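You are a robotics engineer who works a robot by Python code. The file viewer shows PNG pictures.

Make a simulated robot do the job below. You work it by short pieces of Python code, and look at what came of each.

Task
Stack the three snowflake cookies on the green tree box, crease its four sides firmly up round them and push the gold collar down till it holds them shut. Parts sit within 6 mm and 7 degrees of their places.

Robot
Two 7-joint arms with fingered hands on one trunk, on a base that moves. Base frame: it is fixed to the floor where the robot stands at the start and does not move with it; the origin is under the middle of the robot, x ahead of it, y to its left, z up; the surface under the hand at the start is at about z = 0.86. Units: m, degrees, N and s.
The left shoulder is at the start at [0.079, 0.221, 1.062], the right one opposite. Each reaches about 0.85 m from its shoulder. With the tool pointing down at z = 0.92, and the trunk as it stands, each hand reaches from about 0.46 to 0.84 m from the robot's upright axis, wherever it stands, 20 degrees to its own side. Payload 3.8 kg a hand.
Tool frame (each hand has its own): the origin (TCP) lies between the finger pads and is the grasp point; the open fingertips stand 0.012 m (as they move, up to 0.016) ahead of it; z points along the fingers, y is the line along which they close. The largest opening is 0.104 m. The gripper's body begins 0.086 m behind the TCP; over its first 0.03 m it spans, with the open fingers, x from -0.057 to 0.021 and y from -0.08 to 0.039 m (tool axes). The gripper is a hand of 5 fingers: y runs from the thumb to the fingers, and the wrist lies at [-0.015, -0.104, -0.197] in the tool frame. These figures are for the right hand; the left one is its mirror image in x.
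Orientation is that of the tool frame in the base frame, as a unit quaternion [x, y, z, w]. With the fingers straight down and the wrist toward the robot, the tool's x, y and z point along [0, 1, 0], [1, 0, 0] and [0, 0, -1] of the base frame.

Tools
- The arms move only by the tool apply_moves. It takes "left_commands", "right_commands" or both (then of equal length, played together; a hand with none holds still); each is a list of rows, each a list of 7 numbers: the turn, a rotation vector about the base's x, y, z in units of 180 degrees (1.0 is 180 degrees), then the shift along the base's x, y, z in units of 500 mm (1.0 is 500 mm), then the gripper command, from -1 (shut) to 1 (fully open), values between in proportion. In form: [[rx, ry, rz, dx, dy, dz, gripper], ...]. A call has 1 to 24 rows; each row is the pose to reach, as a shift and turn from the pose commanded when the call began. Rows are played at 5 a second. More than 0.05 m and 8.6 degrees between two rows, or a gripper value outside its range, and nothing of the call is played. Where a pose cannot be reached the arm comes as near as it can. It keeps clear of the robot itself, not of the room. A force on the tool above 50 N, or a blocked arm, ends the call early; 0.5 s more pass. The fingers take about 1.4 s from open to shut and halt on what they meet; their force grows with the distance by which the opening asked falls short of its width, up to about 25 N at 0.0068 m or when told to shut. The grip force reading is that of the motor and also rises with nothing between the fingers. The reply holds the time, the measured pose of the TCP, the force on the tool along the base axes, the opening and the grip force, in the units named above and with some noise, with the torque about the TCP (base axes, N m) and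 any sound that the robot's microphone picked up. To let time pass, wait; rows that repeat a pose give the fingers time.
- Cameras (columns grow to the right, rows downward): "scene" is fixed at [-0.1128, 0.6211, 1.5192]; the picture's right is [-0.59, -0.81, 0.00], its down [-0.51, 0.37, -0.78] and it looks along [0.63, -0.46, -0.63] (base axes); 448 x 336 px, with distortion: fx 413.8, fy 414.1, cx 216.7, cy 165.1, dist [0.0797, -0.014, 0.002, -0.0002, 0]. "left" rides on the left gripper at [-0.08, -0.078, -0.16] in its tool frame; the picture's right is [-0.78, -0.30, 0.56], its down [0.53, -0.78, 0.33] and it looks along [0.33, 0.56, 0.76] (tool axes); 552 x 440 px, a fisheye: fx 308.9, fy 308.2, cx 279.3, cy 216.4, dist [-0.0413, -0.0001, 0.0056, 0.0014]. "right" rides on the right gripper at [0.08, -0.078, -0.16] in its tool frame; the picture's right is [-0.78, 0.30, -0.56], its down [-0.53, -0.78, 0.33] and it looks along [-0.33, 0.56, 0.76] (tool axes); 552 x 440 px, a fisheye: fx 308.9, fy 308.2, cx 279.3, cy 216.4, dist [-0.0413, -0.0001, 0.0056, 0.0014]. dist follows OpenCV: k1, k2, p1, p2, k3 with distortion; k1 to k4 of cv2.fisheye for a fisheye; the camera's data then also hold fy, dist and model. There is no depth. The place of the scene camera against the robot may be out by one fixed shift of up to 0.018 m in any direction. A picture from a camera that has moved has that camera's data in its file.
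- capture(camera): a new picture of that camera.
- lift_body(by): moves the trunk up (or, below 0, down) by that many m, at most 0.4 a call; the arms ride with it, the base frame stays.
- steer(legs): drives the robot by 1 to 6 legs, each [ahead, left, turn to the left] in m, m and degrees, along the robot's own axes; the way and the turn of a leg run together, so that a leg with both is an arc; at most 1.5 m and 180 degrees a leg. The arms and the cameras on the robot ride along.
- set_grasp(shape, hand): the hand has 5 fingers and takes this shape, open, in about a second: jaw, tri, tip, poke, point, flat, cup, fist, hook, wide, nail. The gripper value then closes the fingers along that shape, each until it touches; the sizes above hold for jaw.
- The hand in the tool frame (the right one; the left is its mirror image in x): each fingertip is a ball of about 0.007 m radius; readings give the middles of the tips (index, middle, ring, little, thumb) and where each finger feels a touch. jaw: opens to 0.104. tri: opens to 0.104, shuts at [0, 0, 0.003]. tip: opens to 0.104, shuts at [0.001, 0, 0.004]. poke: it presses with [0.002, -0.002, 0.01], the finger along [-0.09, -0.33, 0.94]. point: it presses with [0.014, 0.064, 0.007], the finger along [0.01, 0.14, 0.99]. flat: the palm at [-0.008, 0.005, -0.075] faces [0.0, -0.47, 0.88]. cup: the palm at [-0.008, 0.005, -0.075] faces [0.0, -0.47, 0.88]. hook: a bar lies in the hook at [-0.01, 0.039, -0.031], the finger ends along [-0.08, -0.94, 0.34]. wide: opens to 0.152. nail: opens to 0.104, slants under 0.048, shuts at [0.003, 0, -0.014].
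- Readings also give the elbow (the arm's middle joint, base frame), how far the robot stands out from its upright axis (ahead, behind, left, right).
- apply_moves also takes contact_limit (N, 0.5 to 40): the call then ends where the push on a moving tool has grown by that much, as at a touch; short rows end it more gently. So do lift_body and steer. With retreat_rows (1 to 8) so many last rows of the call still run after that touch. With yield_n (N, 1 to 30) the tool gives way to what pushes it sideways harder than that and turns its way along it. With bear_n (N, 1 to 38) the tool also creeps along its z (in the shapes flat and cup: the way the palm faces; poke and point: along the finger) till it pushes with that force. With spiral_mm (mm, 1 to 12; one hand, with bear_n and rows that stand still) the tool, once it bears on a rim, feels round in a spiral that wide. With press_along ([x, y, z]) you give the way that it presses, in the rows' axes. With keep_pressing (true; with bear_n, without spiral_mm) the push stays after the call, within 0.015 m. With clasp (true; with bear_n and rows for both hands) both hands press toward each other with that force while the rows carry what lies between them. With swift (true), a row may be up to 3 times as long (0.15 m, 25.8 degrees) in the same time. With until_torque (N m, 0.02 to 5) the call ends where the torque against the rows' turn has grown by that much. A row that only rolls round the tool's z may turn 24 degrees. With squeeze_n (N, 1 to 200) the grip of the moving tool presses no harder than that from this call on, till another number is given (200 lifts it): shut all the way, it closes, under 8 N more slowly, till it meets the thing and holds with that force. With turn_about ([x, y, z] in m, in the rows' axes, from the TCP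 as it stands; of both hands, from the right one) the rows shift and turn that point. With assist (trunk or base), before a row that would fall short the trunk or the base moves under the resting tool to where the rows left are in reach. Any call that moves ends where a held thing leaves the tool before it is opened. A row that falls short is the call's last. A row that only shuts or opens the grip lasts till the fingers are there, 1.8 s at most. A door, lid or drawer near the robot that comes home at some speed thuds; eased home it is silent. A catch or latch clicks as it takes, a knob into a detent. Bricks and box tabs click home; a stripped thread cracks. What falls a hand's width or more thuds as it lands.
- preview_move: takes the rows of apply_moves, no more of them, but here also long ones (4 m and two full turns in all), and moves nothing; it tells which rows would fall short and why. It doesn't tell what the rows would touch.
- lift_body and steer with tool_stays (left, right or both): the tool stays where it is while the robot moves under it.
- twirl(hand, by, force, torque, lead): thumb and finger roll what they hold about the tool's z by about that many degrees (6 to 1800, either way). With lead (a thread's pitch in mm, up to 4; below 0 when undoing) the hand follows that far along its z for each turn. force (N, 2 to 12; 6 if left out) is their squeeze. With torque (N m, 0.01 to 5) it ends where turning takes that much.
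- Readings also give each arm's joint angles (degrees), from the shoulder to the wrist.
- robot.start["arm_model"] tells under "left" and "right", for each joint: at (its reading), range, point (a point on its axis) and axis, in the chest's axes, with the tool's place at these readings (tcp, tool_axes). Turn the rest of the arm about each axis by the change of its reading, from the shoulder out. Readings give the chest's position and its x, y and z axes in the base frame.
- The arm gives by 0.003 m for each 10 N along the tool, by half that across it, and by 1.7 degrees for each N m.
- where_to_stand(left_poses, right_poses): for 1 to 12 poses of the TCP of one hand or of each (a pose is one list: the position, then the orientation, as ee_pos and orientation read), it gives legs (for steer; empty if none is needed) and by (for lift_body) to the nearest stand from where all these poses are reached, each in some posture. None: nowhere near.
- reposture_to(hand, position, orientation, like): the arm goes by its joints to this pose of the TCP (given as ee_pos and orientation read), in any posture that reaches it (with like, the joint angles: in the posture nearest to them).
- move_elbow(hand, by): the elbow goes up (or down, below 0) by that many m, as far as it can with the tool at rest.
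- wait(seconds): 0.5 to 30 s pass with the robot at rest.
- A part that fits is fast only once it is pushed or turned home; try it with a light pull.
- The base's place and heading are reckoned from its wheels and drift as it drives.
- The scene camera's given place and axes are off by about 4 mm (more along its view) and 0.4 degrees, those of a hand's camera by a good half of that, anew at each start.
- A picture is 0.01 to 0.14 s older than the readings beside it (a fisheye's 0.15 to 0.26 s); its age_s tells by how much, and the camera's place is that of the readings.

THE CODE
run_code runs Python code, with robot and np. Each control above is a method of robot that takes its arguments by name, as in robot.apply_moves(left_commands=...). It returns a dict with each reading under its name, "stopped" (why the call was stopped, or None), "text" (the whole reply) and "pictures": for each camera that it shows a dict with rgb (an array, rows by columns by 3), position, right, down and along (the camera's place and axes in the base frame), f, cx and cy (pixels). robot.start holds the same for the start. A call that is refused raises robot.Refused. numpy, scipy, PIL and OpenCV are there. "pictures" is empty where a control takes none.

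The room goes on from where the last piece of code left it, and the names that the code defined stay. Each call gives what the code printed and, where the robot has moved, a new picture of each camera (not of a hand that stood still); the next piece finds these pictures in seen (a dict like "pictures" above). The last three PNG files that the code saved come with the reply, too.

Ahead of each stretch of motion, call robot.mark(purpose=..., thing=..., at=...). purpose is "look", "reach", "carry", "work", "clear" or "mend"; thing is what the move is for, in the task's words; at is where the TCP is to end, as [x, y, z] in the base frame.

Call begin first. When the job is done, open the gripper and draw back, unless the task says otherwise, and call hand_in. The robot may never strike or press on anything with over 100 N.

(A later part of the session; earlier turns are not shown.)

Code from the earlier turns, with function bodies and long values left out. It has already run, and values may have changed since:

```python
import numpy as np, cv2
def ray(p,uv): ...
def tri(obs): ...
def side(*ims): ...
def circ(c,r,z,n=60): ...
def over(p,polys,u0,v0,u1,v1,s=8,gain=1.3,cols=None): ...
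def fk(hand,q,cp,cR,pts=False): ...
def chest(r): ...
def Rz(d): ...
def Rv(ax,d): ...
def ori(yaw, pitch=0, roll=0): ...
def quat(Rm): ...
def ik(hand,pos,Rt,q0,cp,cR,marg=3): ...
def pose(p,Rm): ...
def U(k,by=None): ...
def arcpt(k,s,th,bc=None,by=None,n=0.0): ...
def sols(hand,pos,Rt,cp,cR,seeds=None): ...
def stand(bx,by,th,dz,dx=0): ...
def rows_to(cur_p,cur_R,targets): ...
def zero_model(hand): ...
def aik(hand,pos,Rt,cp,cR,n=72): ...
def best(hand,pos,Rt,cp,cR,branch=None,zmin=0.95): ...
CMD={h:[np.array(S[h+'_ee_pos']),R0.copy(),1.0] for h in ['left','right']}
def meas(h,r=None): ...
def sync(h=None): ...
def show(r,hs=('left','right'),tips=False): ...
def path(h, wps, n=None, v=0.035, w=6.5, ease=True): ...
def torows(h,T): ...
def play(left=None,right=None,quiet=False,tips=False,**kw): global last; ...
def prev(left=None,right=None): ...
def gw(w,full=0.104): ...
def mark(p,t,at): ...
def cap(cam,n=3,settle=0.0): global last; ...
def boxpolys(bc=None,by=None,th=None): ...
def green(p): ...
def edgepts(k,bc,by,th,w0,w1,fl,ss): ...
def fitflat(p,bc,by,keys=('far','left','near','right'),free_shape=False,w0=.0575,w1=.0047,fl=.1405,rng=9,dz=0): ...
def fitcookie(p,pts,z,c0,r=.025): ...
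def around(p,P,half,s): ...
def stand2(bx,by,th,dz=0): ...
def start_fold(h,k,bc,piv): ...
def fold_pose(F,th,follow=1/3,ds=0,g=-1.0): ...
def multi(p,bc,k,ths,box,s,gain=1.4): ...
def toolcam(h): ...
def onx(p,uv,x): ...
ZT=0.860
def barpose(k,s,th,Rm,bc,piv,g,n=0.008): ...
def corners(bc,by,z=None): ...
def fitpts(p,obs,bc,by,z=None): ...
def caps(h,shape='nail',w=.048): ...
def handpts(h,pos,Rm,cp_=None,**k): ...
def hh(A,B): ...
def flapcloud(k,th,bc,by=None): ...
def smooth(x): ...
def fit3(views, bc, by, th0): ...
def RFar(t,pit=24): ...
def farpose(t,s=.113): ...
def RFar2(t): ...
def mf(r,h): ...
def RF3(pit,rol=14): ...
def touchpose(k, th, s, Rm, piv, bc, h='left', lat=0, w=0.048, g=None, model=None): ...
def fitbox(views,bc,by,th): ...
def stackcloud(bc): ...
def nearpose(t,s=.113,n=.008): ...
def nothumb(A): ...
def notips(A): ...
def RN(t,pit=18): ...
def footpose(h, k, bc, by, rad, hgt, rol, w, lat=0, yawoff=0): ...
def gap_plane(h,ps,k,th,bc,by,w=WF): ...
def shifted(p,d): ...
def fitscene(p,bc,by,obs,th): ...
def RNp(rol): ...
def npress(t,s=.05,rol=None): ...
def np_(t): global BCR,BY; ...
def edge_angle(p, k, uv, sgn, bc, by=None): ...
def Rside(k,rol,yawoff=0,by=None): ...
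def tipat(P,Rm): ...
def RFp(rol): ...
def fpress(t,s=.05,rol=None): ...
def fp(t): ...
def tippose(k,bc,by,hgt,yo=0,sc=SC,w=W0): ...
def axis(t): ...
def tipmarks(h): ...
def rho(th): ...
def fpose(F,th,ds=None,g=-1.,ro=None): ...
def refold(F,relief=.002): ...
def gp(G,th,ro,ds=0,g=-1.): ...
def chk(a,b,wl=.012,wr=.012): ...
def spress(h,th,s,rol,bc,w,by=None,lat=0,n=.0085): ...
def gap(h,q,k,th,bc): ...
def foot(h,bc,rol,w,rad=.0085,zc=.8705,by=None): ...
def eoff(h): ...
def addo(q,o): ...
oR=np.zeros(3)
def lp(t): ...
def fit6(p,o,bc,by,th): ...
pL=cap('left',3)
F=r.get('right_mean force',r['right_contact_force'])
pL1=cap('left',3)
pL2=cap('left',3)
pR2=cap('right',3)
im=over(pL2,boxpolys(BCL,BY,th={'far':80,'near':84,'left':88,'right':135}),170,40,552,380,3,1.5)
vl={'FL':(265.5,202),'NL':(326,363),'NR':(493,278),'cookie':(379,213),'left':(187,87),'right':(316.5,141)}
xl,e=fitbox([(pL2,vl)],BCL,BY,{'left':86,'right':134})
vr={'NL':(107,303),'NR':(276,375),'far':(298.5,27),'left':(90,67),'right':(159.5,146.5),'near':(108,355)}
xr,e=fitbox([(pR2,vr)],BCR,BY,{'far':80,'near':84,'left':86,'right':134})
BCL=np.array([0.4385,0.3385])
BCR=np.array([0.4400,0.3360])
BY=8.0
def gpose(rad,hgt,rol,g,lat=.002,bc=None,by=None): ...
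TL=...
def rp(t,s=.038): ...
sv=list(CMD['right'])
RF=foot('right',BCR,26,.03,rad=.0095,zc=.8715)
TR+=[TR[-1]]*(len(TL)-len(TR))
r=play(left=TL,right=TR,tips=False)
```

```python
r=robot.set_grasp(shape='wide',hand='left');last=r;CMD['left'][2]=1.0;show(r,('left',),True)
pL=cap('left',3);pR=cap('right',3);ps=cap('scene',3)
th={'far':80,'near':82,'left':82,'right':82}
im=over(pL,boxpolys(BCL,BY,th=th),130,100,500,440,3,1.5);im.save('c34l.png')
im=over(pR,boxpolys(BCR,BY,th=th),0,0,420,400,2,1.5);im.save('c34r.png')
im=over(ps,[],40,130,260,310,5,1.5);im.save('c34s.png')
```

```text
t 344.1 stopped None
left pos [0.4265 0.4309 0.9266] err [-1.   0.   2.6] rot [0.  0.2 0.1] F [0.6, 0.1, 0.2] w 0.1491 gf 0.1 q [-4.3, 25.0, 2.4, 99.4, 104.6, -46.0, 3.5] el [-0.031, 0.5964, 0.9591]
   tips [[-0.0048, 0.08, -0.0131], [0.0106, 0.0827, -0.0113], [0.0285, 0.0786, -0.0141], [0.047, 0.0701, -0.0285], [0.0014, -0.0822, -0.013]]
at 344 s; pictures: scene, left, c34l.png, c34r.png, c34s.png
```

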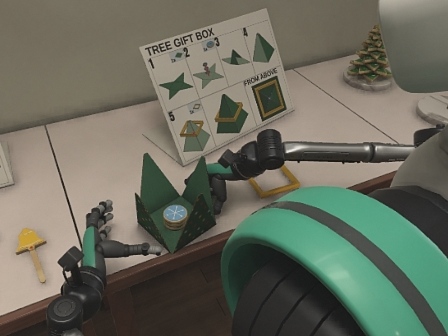

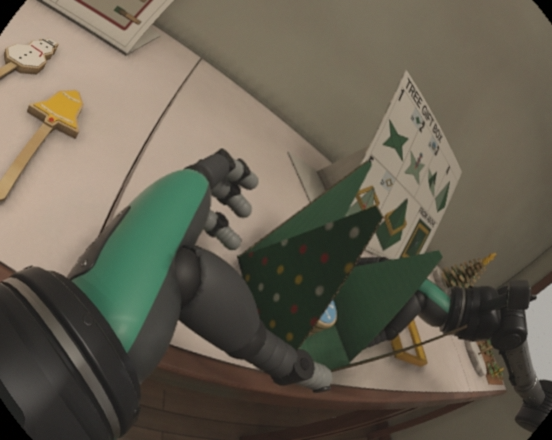

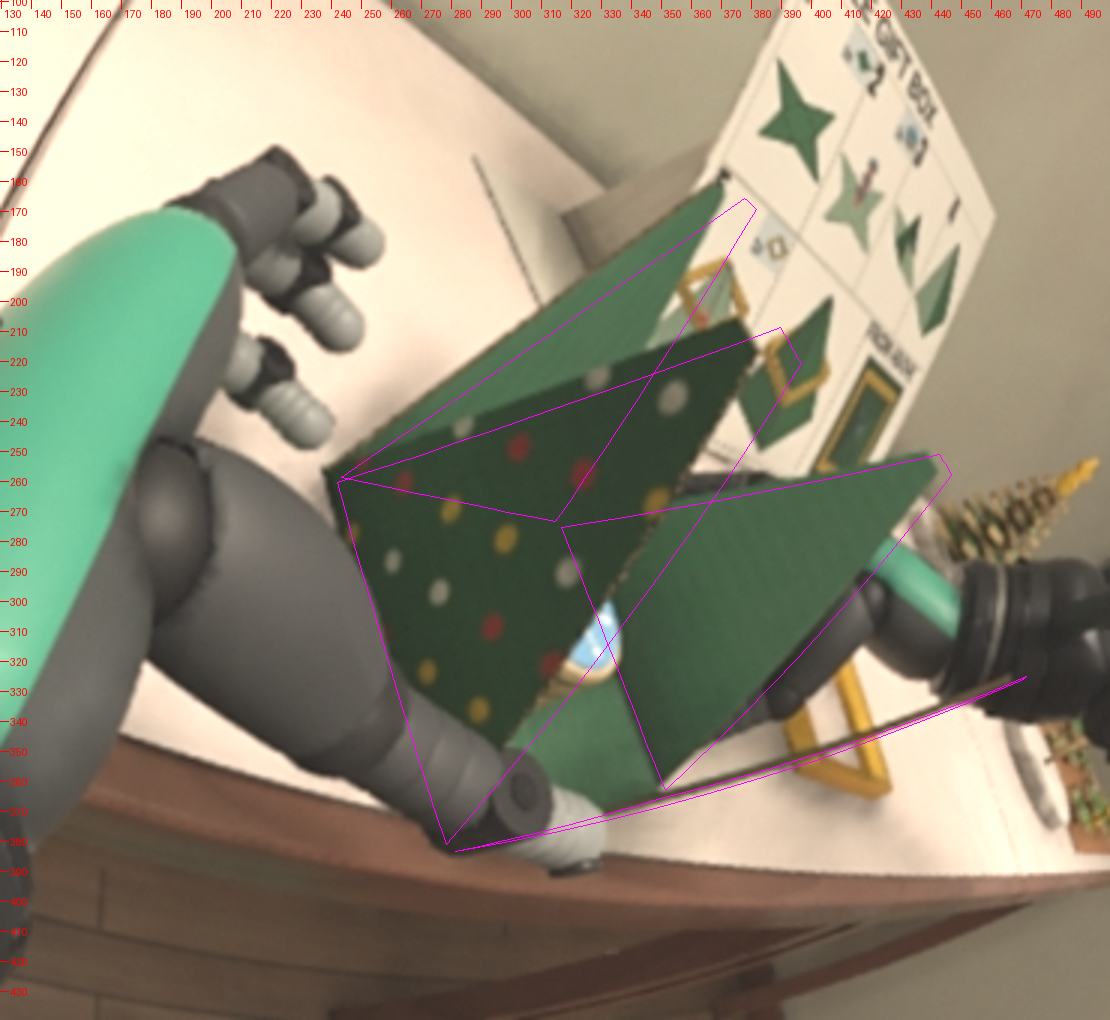

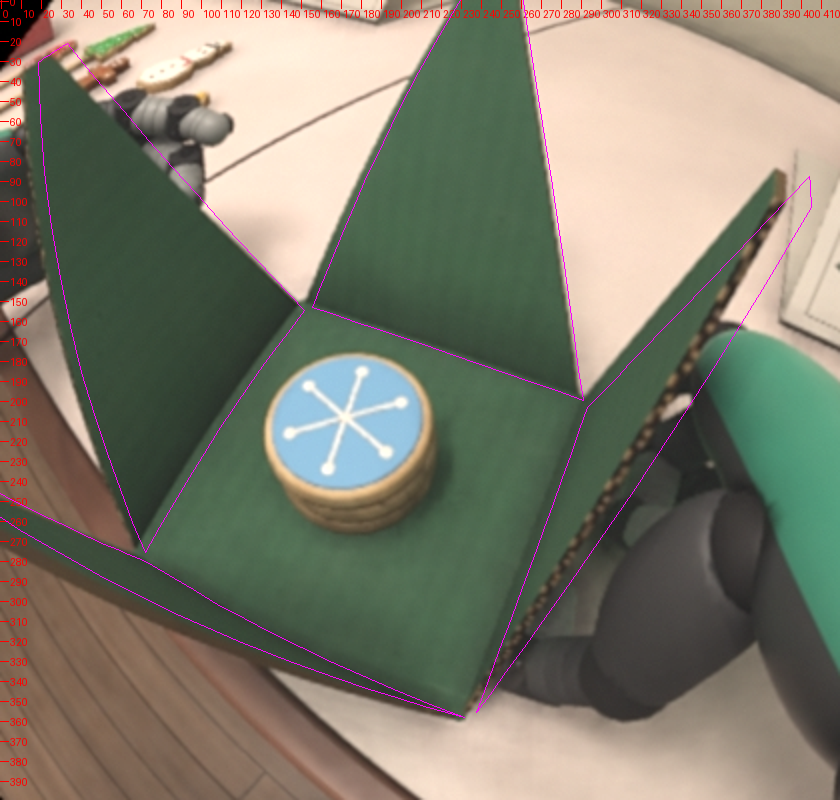

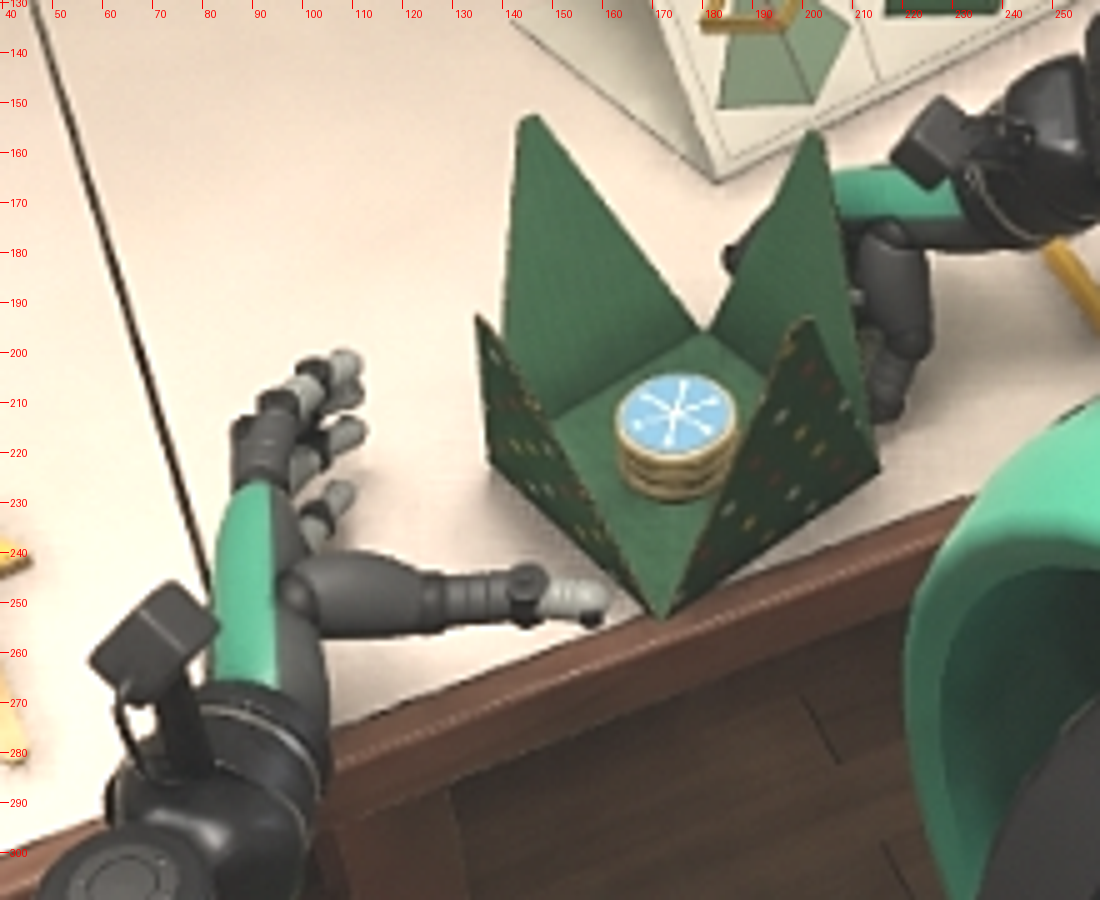

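```python
pm,Rm=meas('left')
def toolhit(p,uv,x,pm,Rm):
    o=(np.array(p['position'])-pm)@Rm;d=np.array(ray(p,uv)).reshape(3)@Rm;t=(x-o[0])/d[0];return (o+t*d).round(4)
for n,uv,x in (('th tip',(318,376),.0014),('th IP',(302,366),.001),('th MCP',(256,338),.001),('th base',(188,275),-.003),('ix tip',(249,181),-.0048),('ix DIP',(238,168),-.005),('ix PIP',(221,161),-.005),('ix MCP',(192,183),-.006),('lit tip',(232,241),.047),('lit DIP',(218,222),.047),('ring tip',(242,208),.0285),('ring DIP',(230,193),.028)):
    print(n,toolhit(pL,uv,x,pm,Rm))
vl={'FL':(238,256),'NR':(351,364),'far':(369,162),'left':(379,211),'right':(440,254)}
xl,e=fitbox([(pL,vl)],BCL,BY,{'far':80,'left':82,'right':84});print(xl,e)
vr={'FL':(151,151),'FR':(291,197),'NL':(69,274),'NR':(232,358),'cookie':(173,208.5),'left':(20,32),'right':(390,93)}
xr,e=fitbox([(pR,vr)],BCR,BY,{'left':82,'right':84});print(xr,e)
print(fit6(pR,vr,BCR,BY,{'left':82,'right':84}))
print(edge_angle(pL,'near',(466,325.5),0,xl[:2],xl[2]))
```

```text
th tip [ 0.0014 -0.0672 -0.0046]
th IP [ 0.001  -0.0599 -0.0184]
th MCP [ 0.001  -0.0438 -0.0496]
th base [-0.003  -0.0212 -0.0872]
ix tip [-0.0048  0.0685 -0.0176]
ix DIP [-0.005   0.0755 -0.0275]
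ix PIP [-0.005   0.0701 -0.0463]
ix MCP [-0.006   0.0308 -0.0785]
lit tip [0.047  0.0608 0.0176]
lit DIP [0.047  0.0758 0.0048]
ring tip [0.0285 0.0839 0.0179]
ring DIP [0.028  0.0944 0.0051]
[ 0.4396  0.3417  9.5768 76.7204 76.2838 76.1006  0.4396  0.3417] [-0.5  1.3 -0.7 -1.4  2.3 -2.7  0.  -0.2  2.8  0.2 -0.   0. ]
[ 0.4399  0.3388  7.4963 78.7204 82.4941  0.441   0.3397] [ 0.8  0.2  0.2  2.9 -1.1  1.9 -1.6  0.   0.   0.  -2.  -4.2  1.9 -3.4  0.   0. ]
(array([ 0.441 ,  0.3391, -0.0013,  7.7182, -0.3767, -0.9117, 80.6096, 82.1675]), array([ 1.1, -0. ,  0.3,  1.3,  1.2,  2.4, -0.6, -1.7, -1.3, -0.9, -0.5, -1.2, -0.1,  0.1]))
[82.01   0.137]
at 344 s; pictures: none, as the robot has not moved
```

```python
BCL=np.array([0.4396,0.3412]);BCR=np.array([0.4402,0.3390]);BY=8.3
def gp2(rad,hgt,w,psi=0,rol=82,lat=.004):
    Rm=Rv(U('left'),psi)@Rside('left',rol)
    return (np.r_[BCL,ZT+hgt]+U('left')*rad+U('far')*lat,Rm,gw(w,.152))
q=gp2(.017,.06,.1,10);print('thumb z',(q[1]@np.array([0,-.05,0]))[2])
oL=CMD['left'][0]-meas('left')[0];print(oL)
oL=oL*.6
E=addo(gp2(.018,.067,.152),oL)
tips=np.array(last['left_fingertips']);P=E[0]-oL+tips@E[1].T-np.r_[BCL,ZT]
print(np.c_[P@U('far'),P@U('left'),P[:,2]].round(4))
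TL=path('left',[E],n=6);TL+=[TL[-1]]*2
mark('reach','near and far sides of the tree box',E[0])
r=play(left=TL,tips=True)
pL=cap('left',3);pR=cap('right',3);ps=cap('scene',3)
im=over(ps,[],80,130,260,290,6,1.5);im.save('c35s.png')
im=over(pR,boxpolys(BCR,BY,th={'far':78,'near':82,'left':79,'right':82}),0,0,420,400,2,1.5);im.save('c35r.png')
```

```text
thumb z 0.008682408883346517
[ 0.001  -0.     -0.0026]
[[ 0.084   0.0303  0.0736]
 [ 0.0867  0.0307  0.0581]
 [ 0.0826  0.0359  0.0407]
 [ 0.0741  0.0528  0.0244]
 [-0.0782  0.0311  0.0674]]
t 346.2 stopped None
left pos [0.4405 0.3594 0.9278] err [-1.1 -0.2  2.4] rot [ 0.   0.2 -0.2] F [0.8, 0.5, 0.2] w 0.1517 gf 0.2 q [-1.2, 21.3, -6.5, 101.4, 95.5, -38.4, 9.1] el [-0.0157, 0.5761, 0.9504]
   tips [[-0.0061, 0.082, -0.0142], [0.0109, 0.0826, -0.0135], [0.0284, 0.0825, -0.0171], [0.0452, 0.0764, -0.0361], [-0.0006, -0.0848, -0.0152]]
    left_mean force: [-0.05, 0.23, 0.07] | left_touch: [-, -, -, -, [0.0007, -0.0744, -0.0112]] | right_mean force: [-0.12, -0.47, 0.03] | right_touch: [-, -, -, -, [0.0087, -0.022, -0.0108]] | left joints allow a turn about the tool's z of: [120.0, -180.0]
at 346 s; pictures: scene, left, c35s.png, c35r.png
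```

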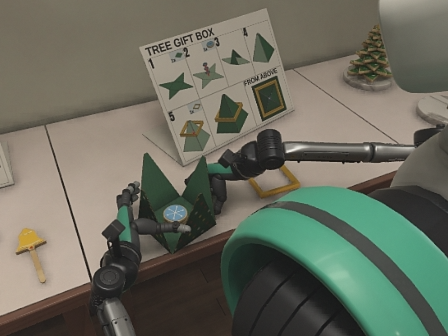

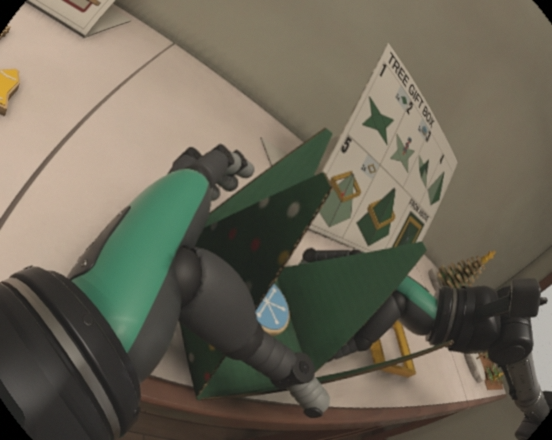

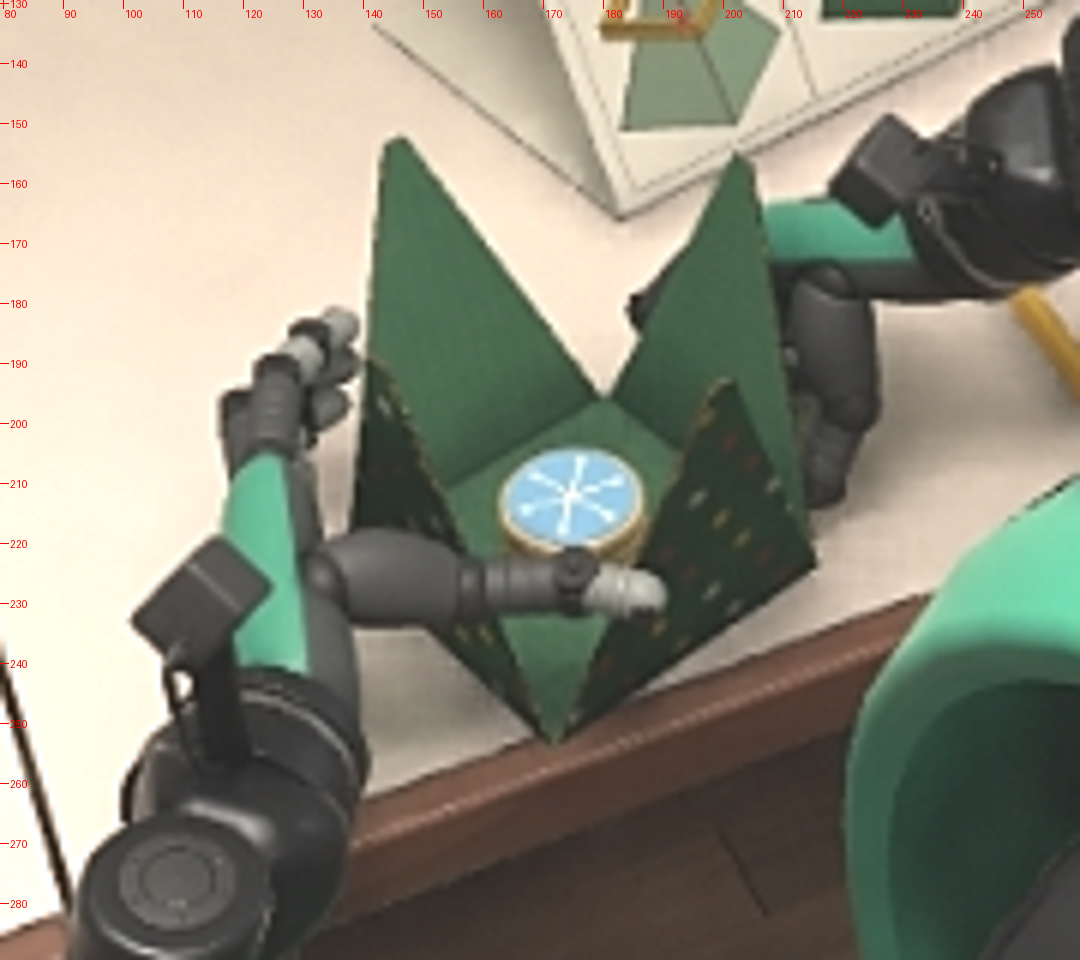

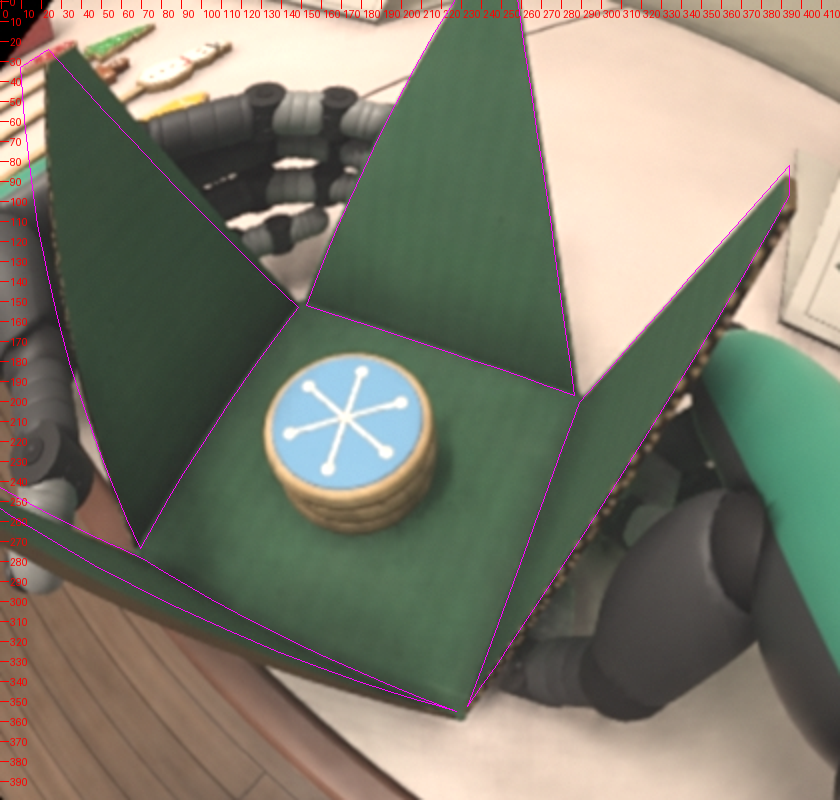

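```python
E=addo(gp2(.010,.061,.122,0,80,lat=-.001),oL)
TL=path('left',[E],n=6,ease=False);TL+=[TL[-1]]*3
mark('work','near, far and left sides of the tree box',E[0])
r=play(left=TL,tips=True,squeeze_n=3)
pL=cap('left',3);pR=cap('right',3);ps=cap('scene',3)
im=over(ps,[],80,130,260,290,6,1.5);im.save('c36s.png')
im=over(pR,boxpolys(BCR,BY,th={'far':95,'near':95,'left':95,'right':82}),0,0,420,400,2,1.5);im.save('c36r.png')
```

```text
t 348.1 stopped None
left pos [0.4356 0.3524 0.921 ] err [-2.2  1.5  1.6] rot [-0.2  0.4 -0. ] F [-0.6, 2.5, 1.4] w 0.1516 gf 3.1 q [-1.9, 21.8, -7.9, 102.8, 92.5, -36.7, 10.9] el [-0.0234, 0.5756, 0.9504]
   tips [[-0.006, 0.081, -0.0127], [0.0105, 0.0821, -0.0131], [0.0281, 0.0779, -0.0124], [0.0429, 0.0708, -0.0301], [-0.0009, -0.082, -0.0132]]
    left_mean force: [-0.39, 2.07, 1.86] | left_touch: [-, -, -, [0.0444, 0.0631, -0.0296], [0.0014, -0.066, -0.017]] | right_mean force: [0.57, -1.54, 0.18] | right_touch: [-, -, -, -, [0.0072, -0.0166, -0.0074]] | left joints allow a turn about the tool's z of: [160.0, -180.0]
at 348 s; pictures: scene, left, c36s.png, c36r.png
```

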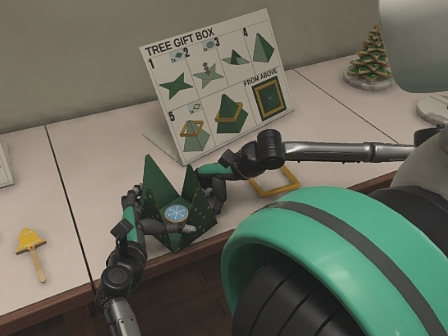

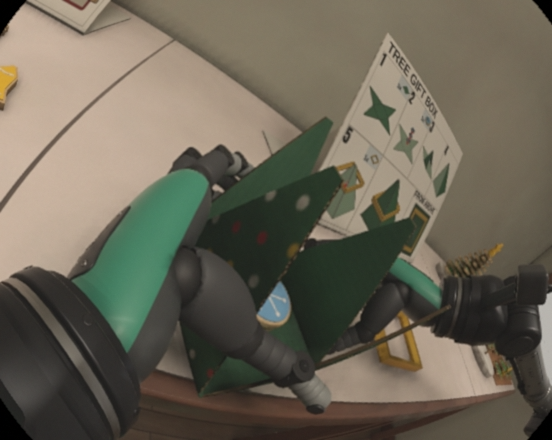

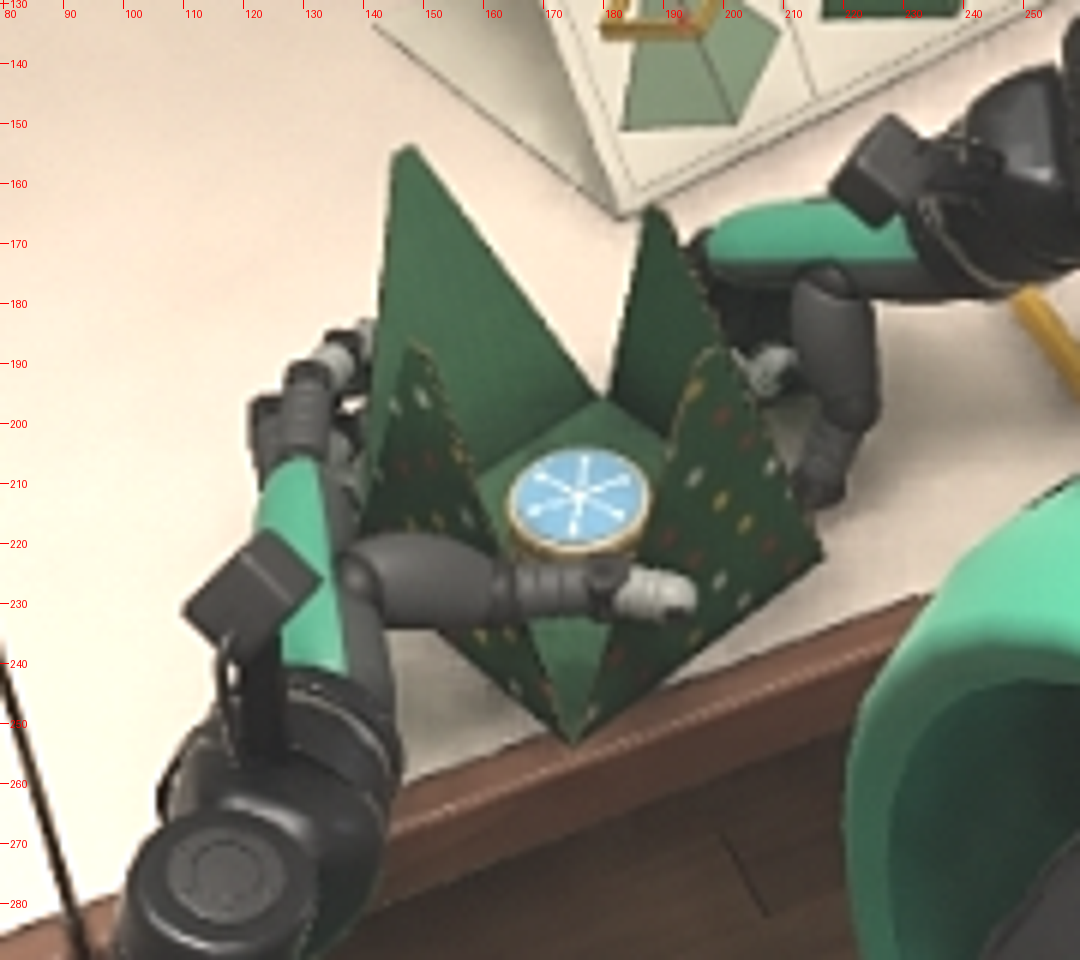

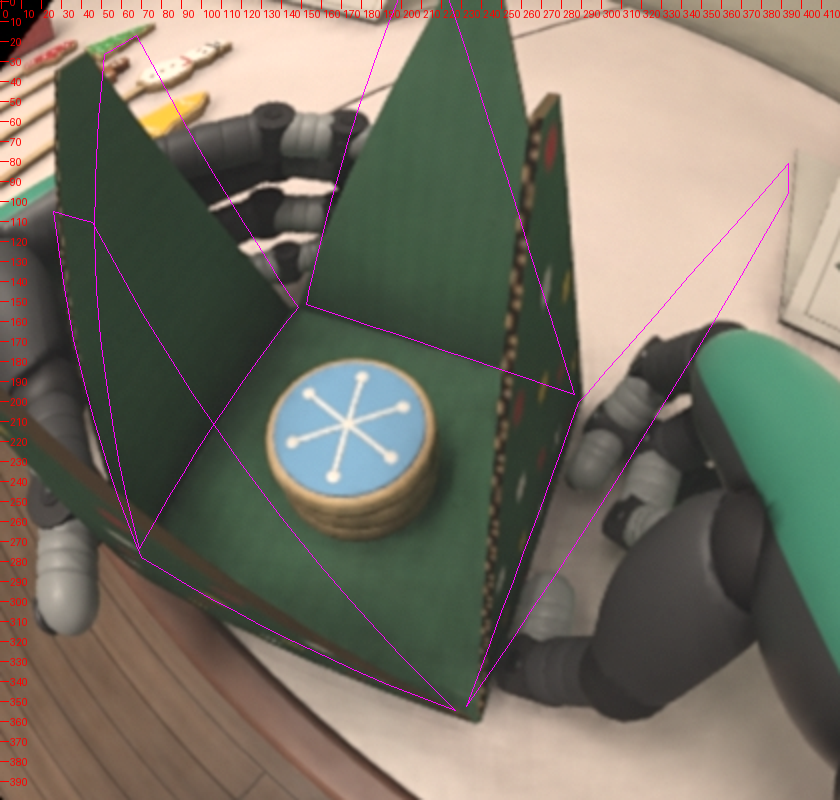

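```python
E=addo(gp2(.018,.061,.122,0,80,lat=-.005),oL)
TL=path('left',[E],n=5,ease=False);TL+=[TL[-1]]*4
r=play(left=TL,tips=True,squeeze_n=4)
pL=cap('left',3);pR=cap('right',3);ps=cap('scene',3)
im=over(ps,[],80,130,260,290,6,1.5);im.save('c37s.png')
im=over(pR,boxpolys(BCR,BY,th={'far':95,'near':95,'left':85,'right':90}),0,0,420,400,2,1.5);im.save('c37r.png')
```

```text
t 350.3 stopped None
left pos [0.4319 0.3582 0.9196] err [-0.8 -0.1  0.2] rot [-0.2  0.2  0.1] F [-0.9, 0.6, 0.3] w 0.1464 gf 4.2 q [-2.8, 22.0, -6.9, 103.1, 93.6, -37.2, 9.9] el [-0.0268, 0.5742, 0.9503]
   tips [[-0.0057, 0.0783, -0.0109], [0.0113, 0.0802, -0.0106], [0.0266, 0.0756, -0.0097], [0.0429, 0.0708, -0.0301], [-0.0015, -0.0761, -0.0104]]
    left_mean force: [0.45, 0.13, 0.03] | right_mean force: [0.06, -0.19, 0.19] | left joints allow a turn about the tool's z of: [160.0, -180.0]
at 350 s; pictures: scene, left, c37s.png, c37r.png
```

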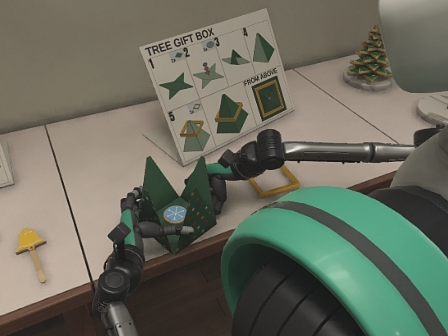

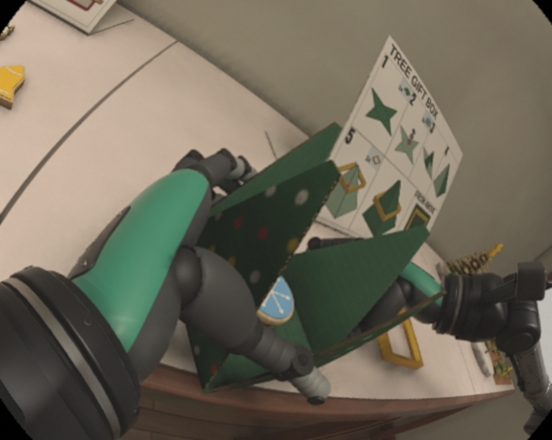

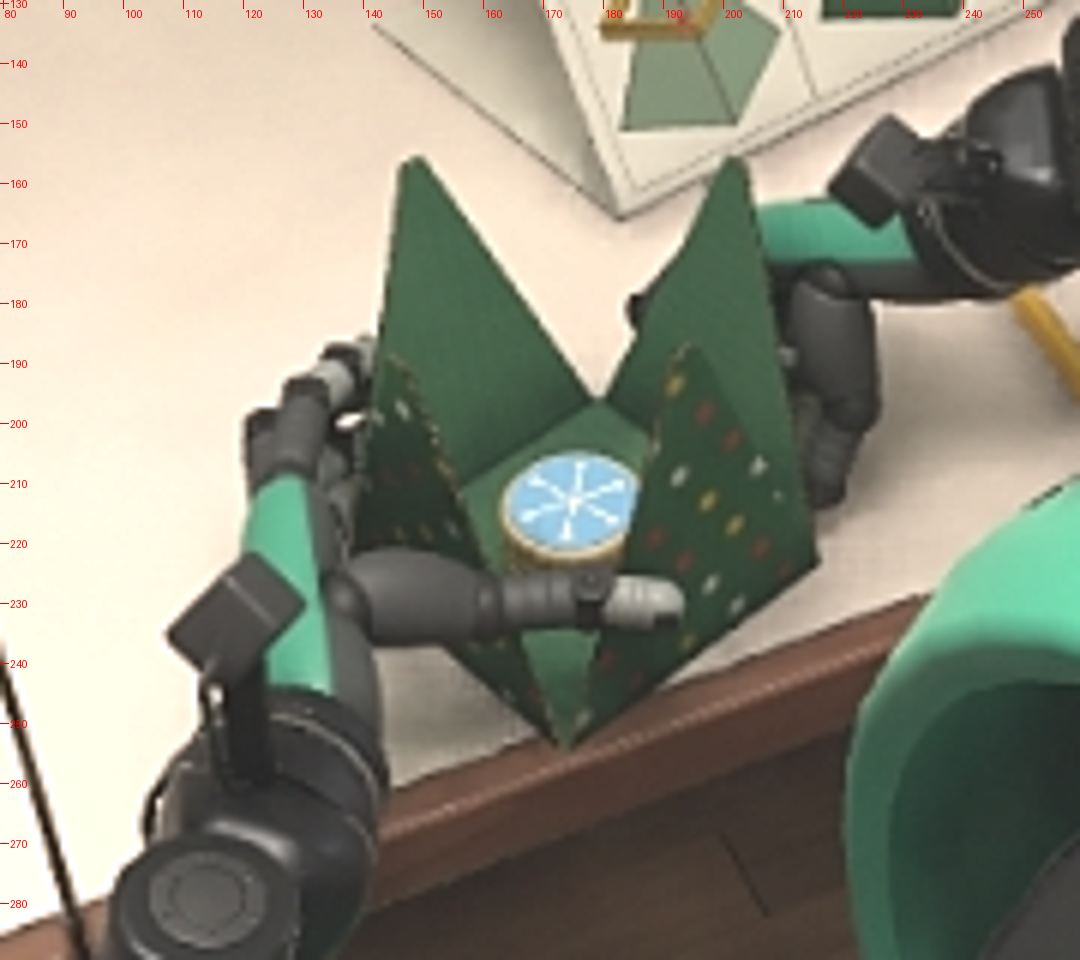

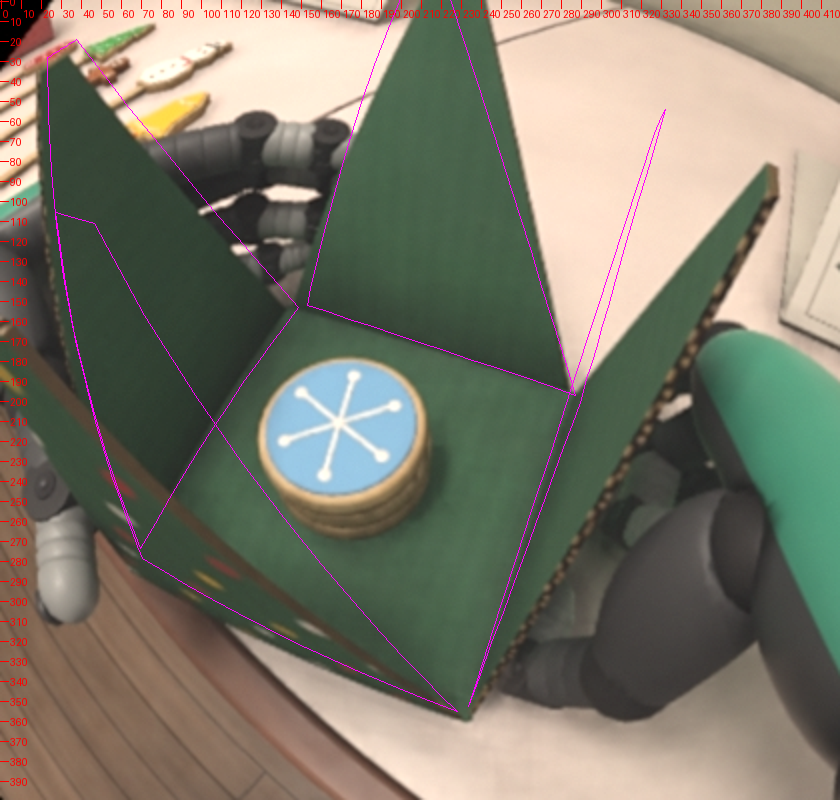

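```python
E=addo(gp2(.020,.061,.128,0,80,lat=-.006),oL)
CMD['left'][2]=gw(.146,.152)
TL=path('left',[E],n=4,ease=False);TL+=[TL[-1]]*4
r=play(left=TL,tips=True,squeeze_n=8)
def look(n,th):
    global pL,pR,ps
    pL=cap('left',3);pR=cap('right',3);ps=cap('scene',3)
    im=side(over(ps,[],90,135,240,275,5,1.5),over(pR,boxpolys(BCR,BY,th=th),0,0,400,380,2,1.5));im.save(f'{n}.png')
look('c38',{'far':95,'near':95,'left':85,'right':85})
```

```text
t 352.6 stopped None
left pos [0.4298 0.36   0.9211] err [-1.6 -0.1  1.7] rot [-0.2  0.2  0.1] F [0.8, 0.3, 0.8] w 0.1248 gf 2.9 q [-3.3, 22.3, -6.5, 103.5, 93.8, -37.3, 9.8] el [-0.0299, 0.5779, 0.9492]
   tips [[-0.0063, 0.0658, -0.0017], [0.0106, 0.0673, -0.0016], [0.0277, 0.0675, -0.0029], [0.0434, 0.0633, -0.024], [0.0, -0.0656, -0.0029]]
    left_mean force: [0.26, 0.17, 0.28] | left_touch: [-, -, -, [0.0456, 0.0472, -0.0355], -] | right_mean force: [-0.13, -0.1, 0.01] | left joints allow a turn about the tool's z of: [160.0, -170.0]
at 353 s; pictures: scene, left, c38.png
```

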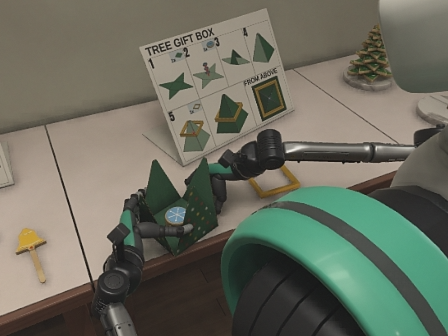

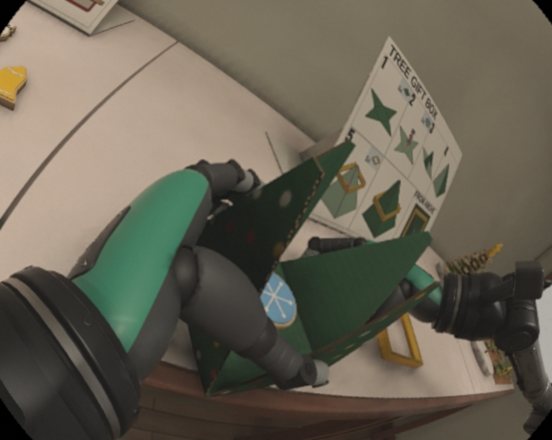

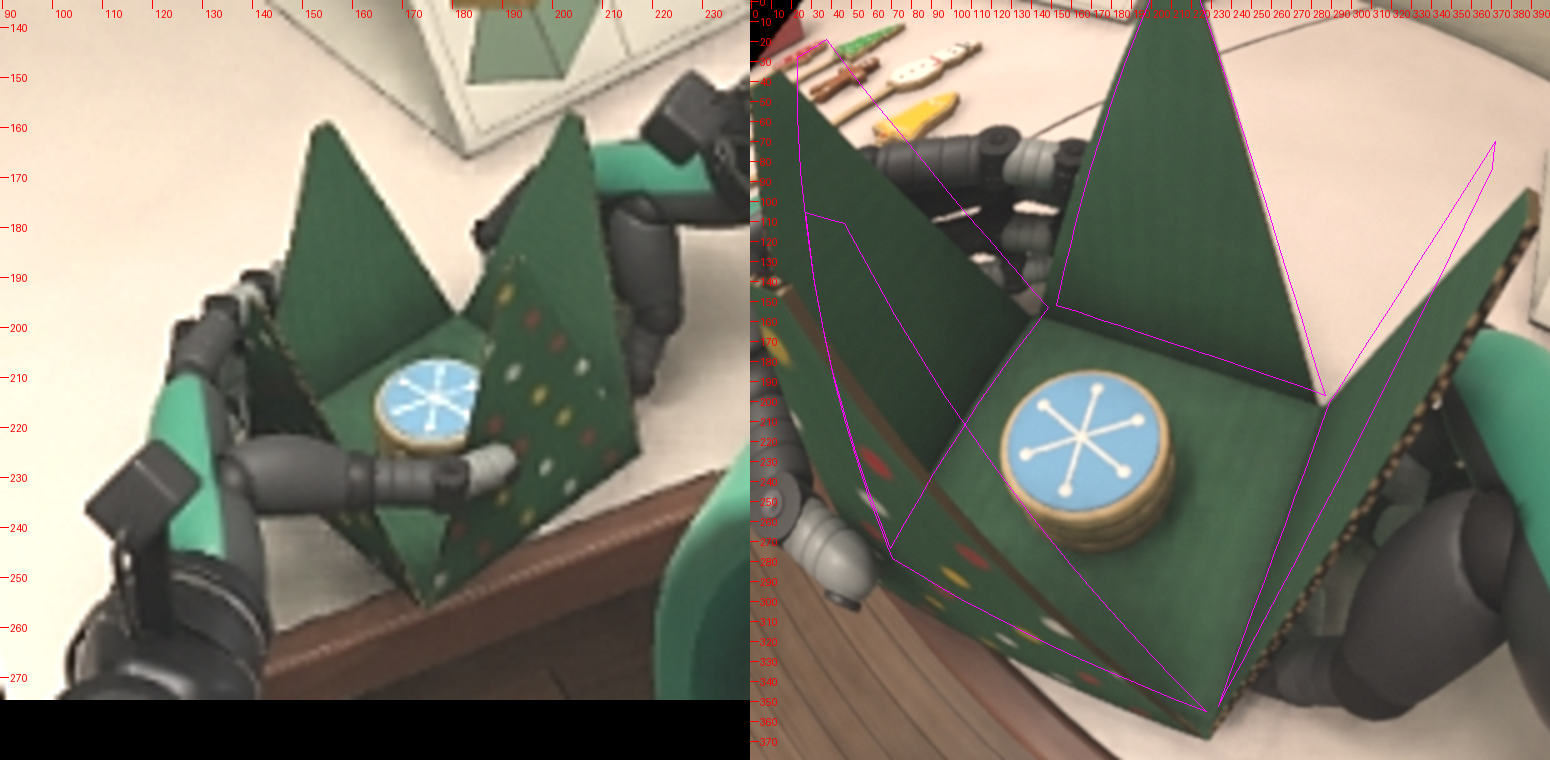

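```python
im=over(pL,[],160,120,460,410,4,1.7);im.save('c39l.png')
im=over(pR,[],0,0,400,380,3,1.6);im.save('c39r.png')
```

```text
at 353 s; pictures: c39l.png, c39r.png
```

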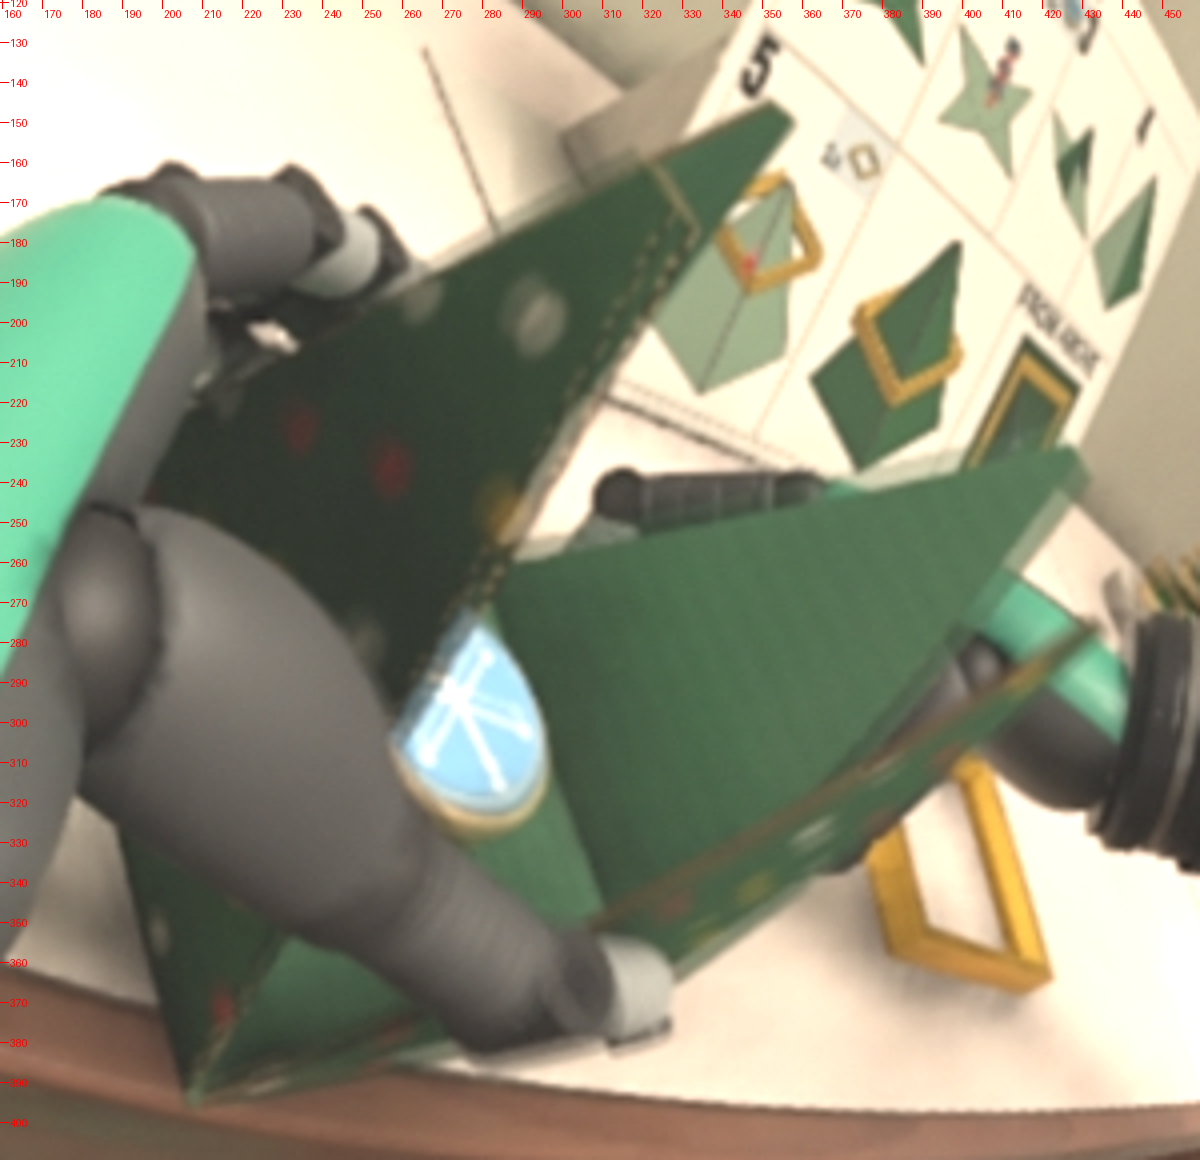

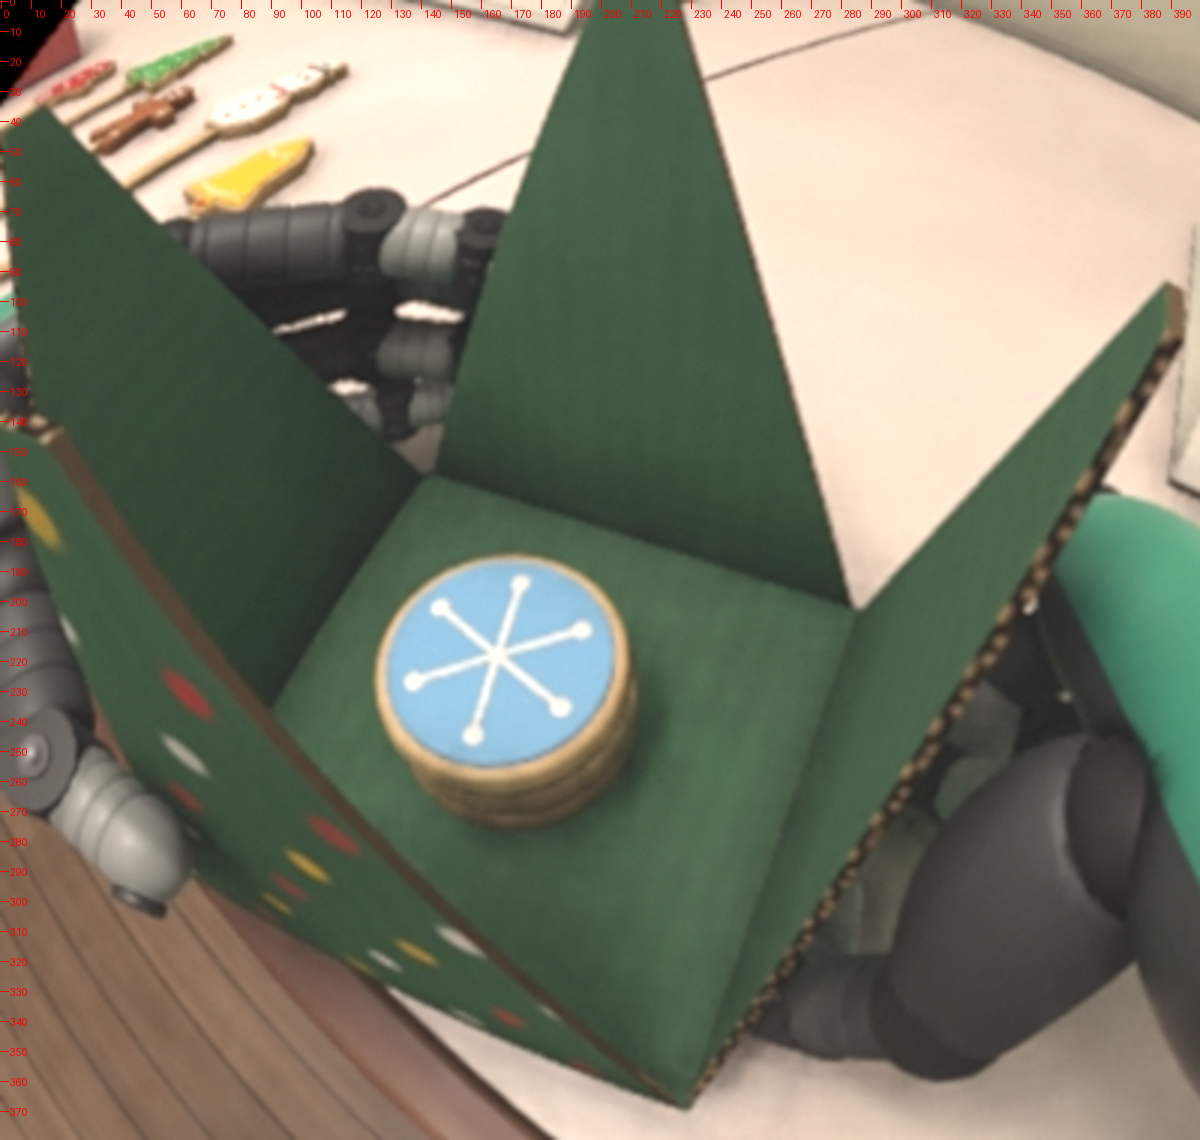

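```python
pL=cap('left',3);pR=cap('right',3)
im=over(pL,[],160,120,460,410,4,1.7);im.save('c40l.png')
vr={'FL':(142,158),'FR':(286,203),'NR':(228,369),'cookie':(165.5,218),'left':(8,39),'right':(391,103),'near':(10,142)}
xr,e=fitbox([(pR,vr)],BCR,BY,{'left':80,'right':82,'near':92});print(xr,e)
print(edge_angle(pR,'far',(228,3),-1,xr[:2],xr[2]),edge_angle(pR,'far',(195,3),1,xr[:2],xr[2]))
pm,Rm=meas('left')
for n,uv,x in (('th tip',(316,366),.0),('th IP',(292,368),.0),('th MCP',(252,343),.0),('th base',(188,275),-.003),('ix PIP',(232,175),-.006),('ix DIP',(250,184),-.006)):
    print(n,toolhit(pL,uv,x,pm,Rm))
t=np.array(last['left_fingertips']);P=pm+t@Rm.T-np.r_[xr[:2]+[-.0006,.0022],ZT];print(np.c_[P@U('far'),P@U('left'),P[:,2]].round(4))
```

```text
[ 0.4309  0.3377  9.6408 82.9569 82.3213 94.4505  0.4336  0.3396] [-0.1  1.9 -0.7  2.9  1.7  0.9  0.   0.  -0.6 -1.9  1.1 -2.1 -1.7 -1.7  0.   0. ]
[89.342  0.133] [90.602  0.132]
th tip [ 0.     -0.0617 -0.0015]
th IP [ 0.     -0.0606 -0.0267]
th MCP [ 0.     -0.0466 -0.0522]
th base [-0.003  -0.0204 -0.0851]
ix PIP [-0.006   0.0631 -0.0358]
ix DIP [-0.006   0.0662 -0.0157]
[[ 0.0682  0.0207  0.0674]
 [ 0.0696  0.0235  0.0507]
 [ 0.0698  0.0277  0.0341]
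 [ 0.0655  0.0511  0.0222]
 [-0.0632  0.0227  0.0618]]
at 353 s; pictures: c40l.png
```

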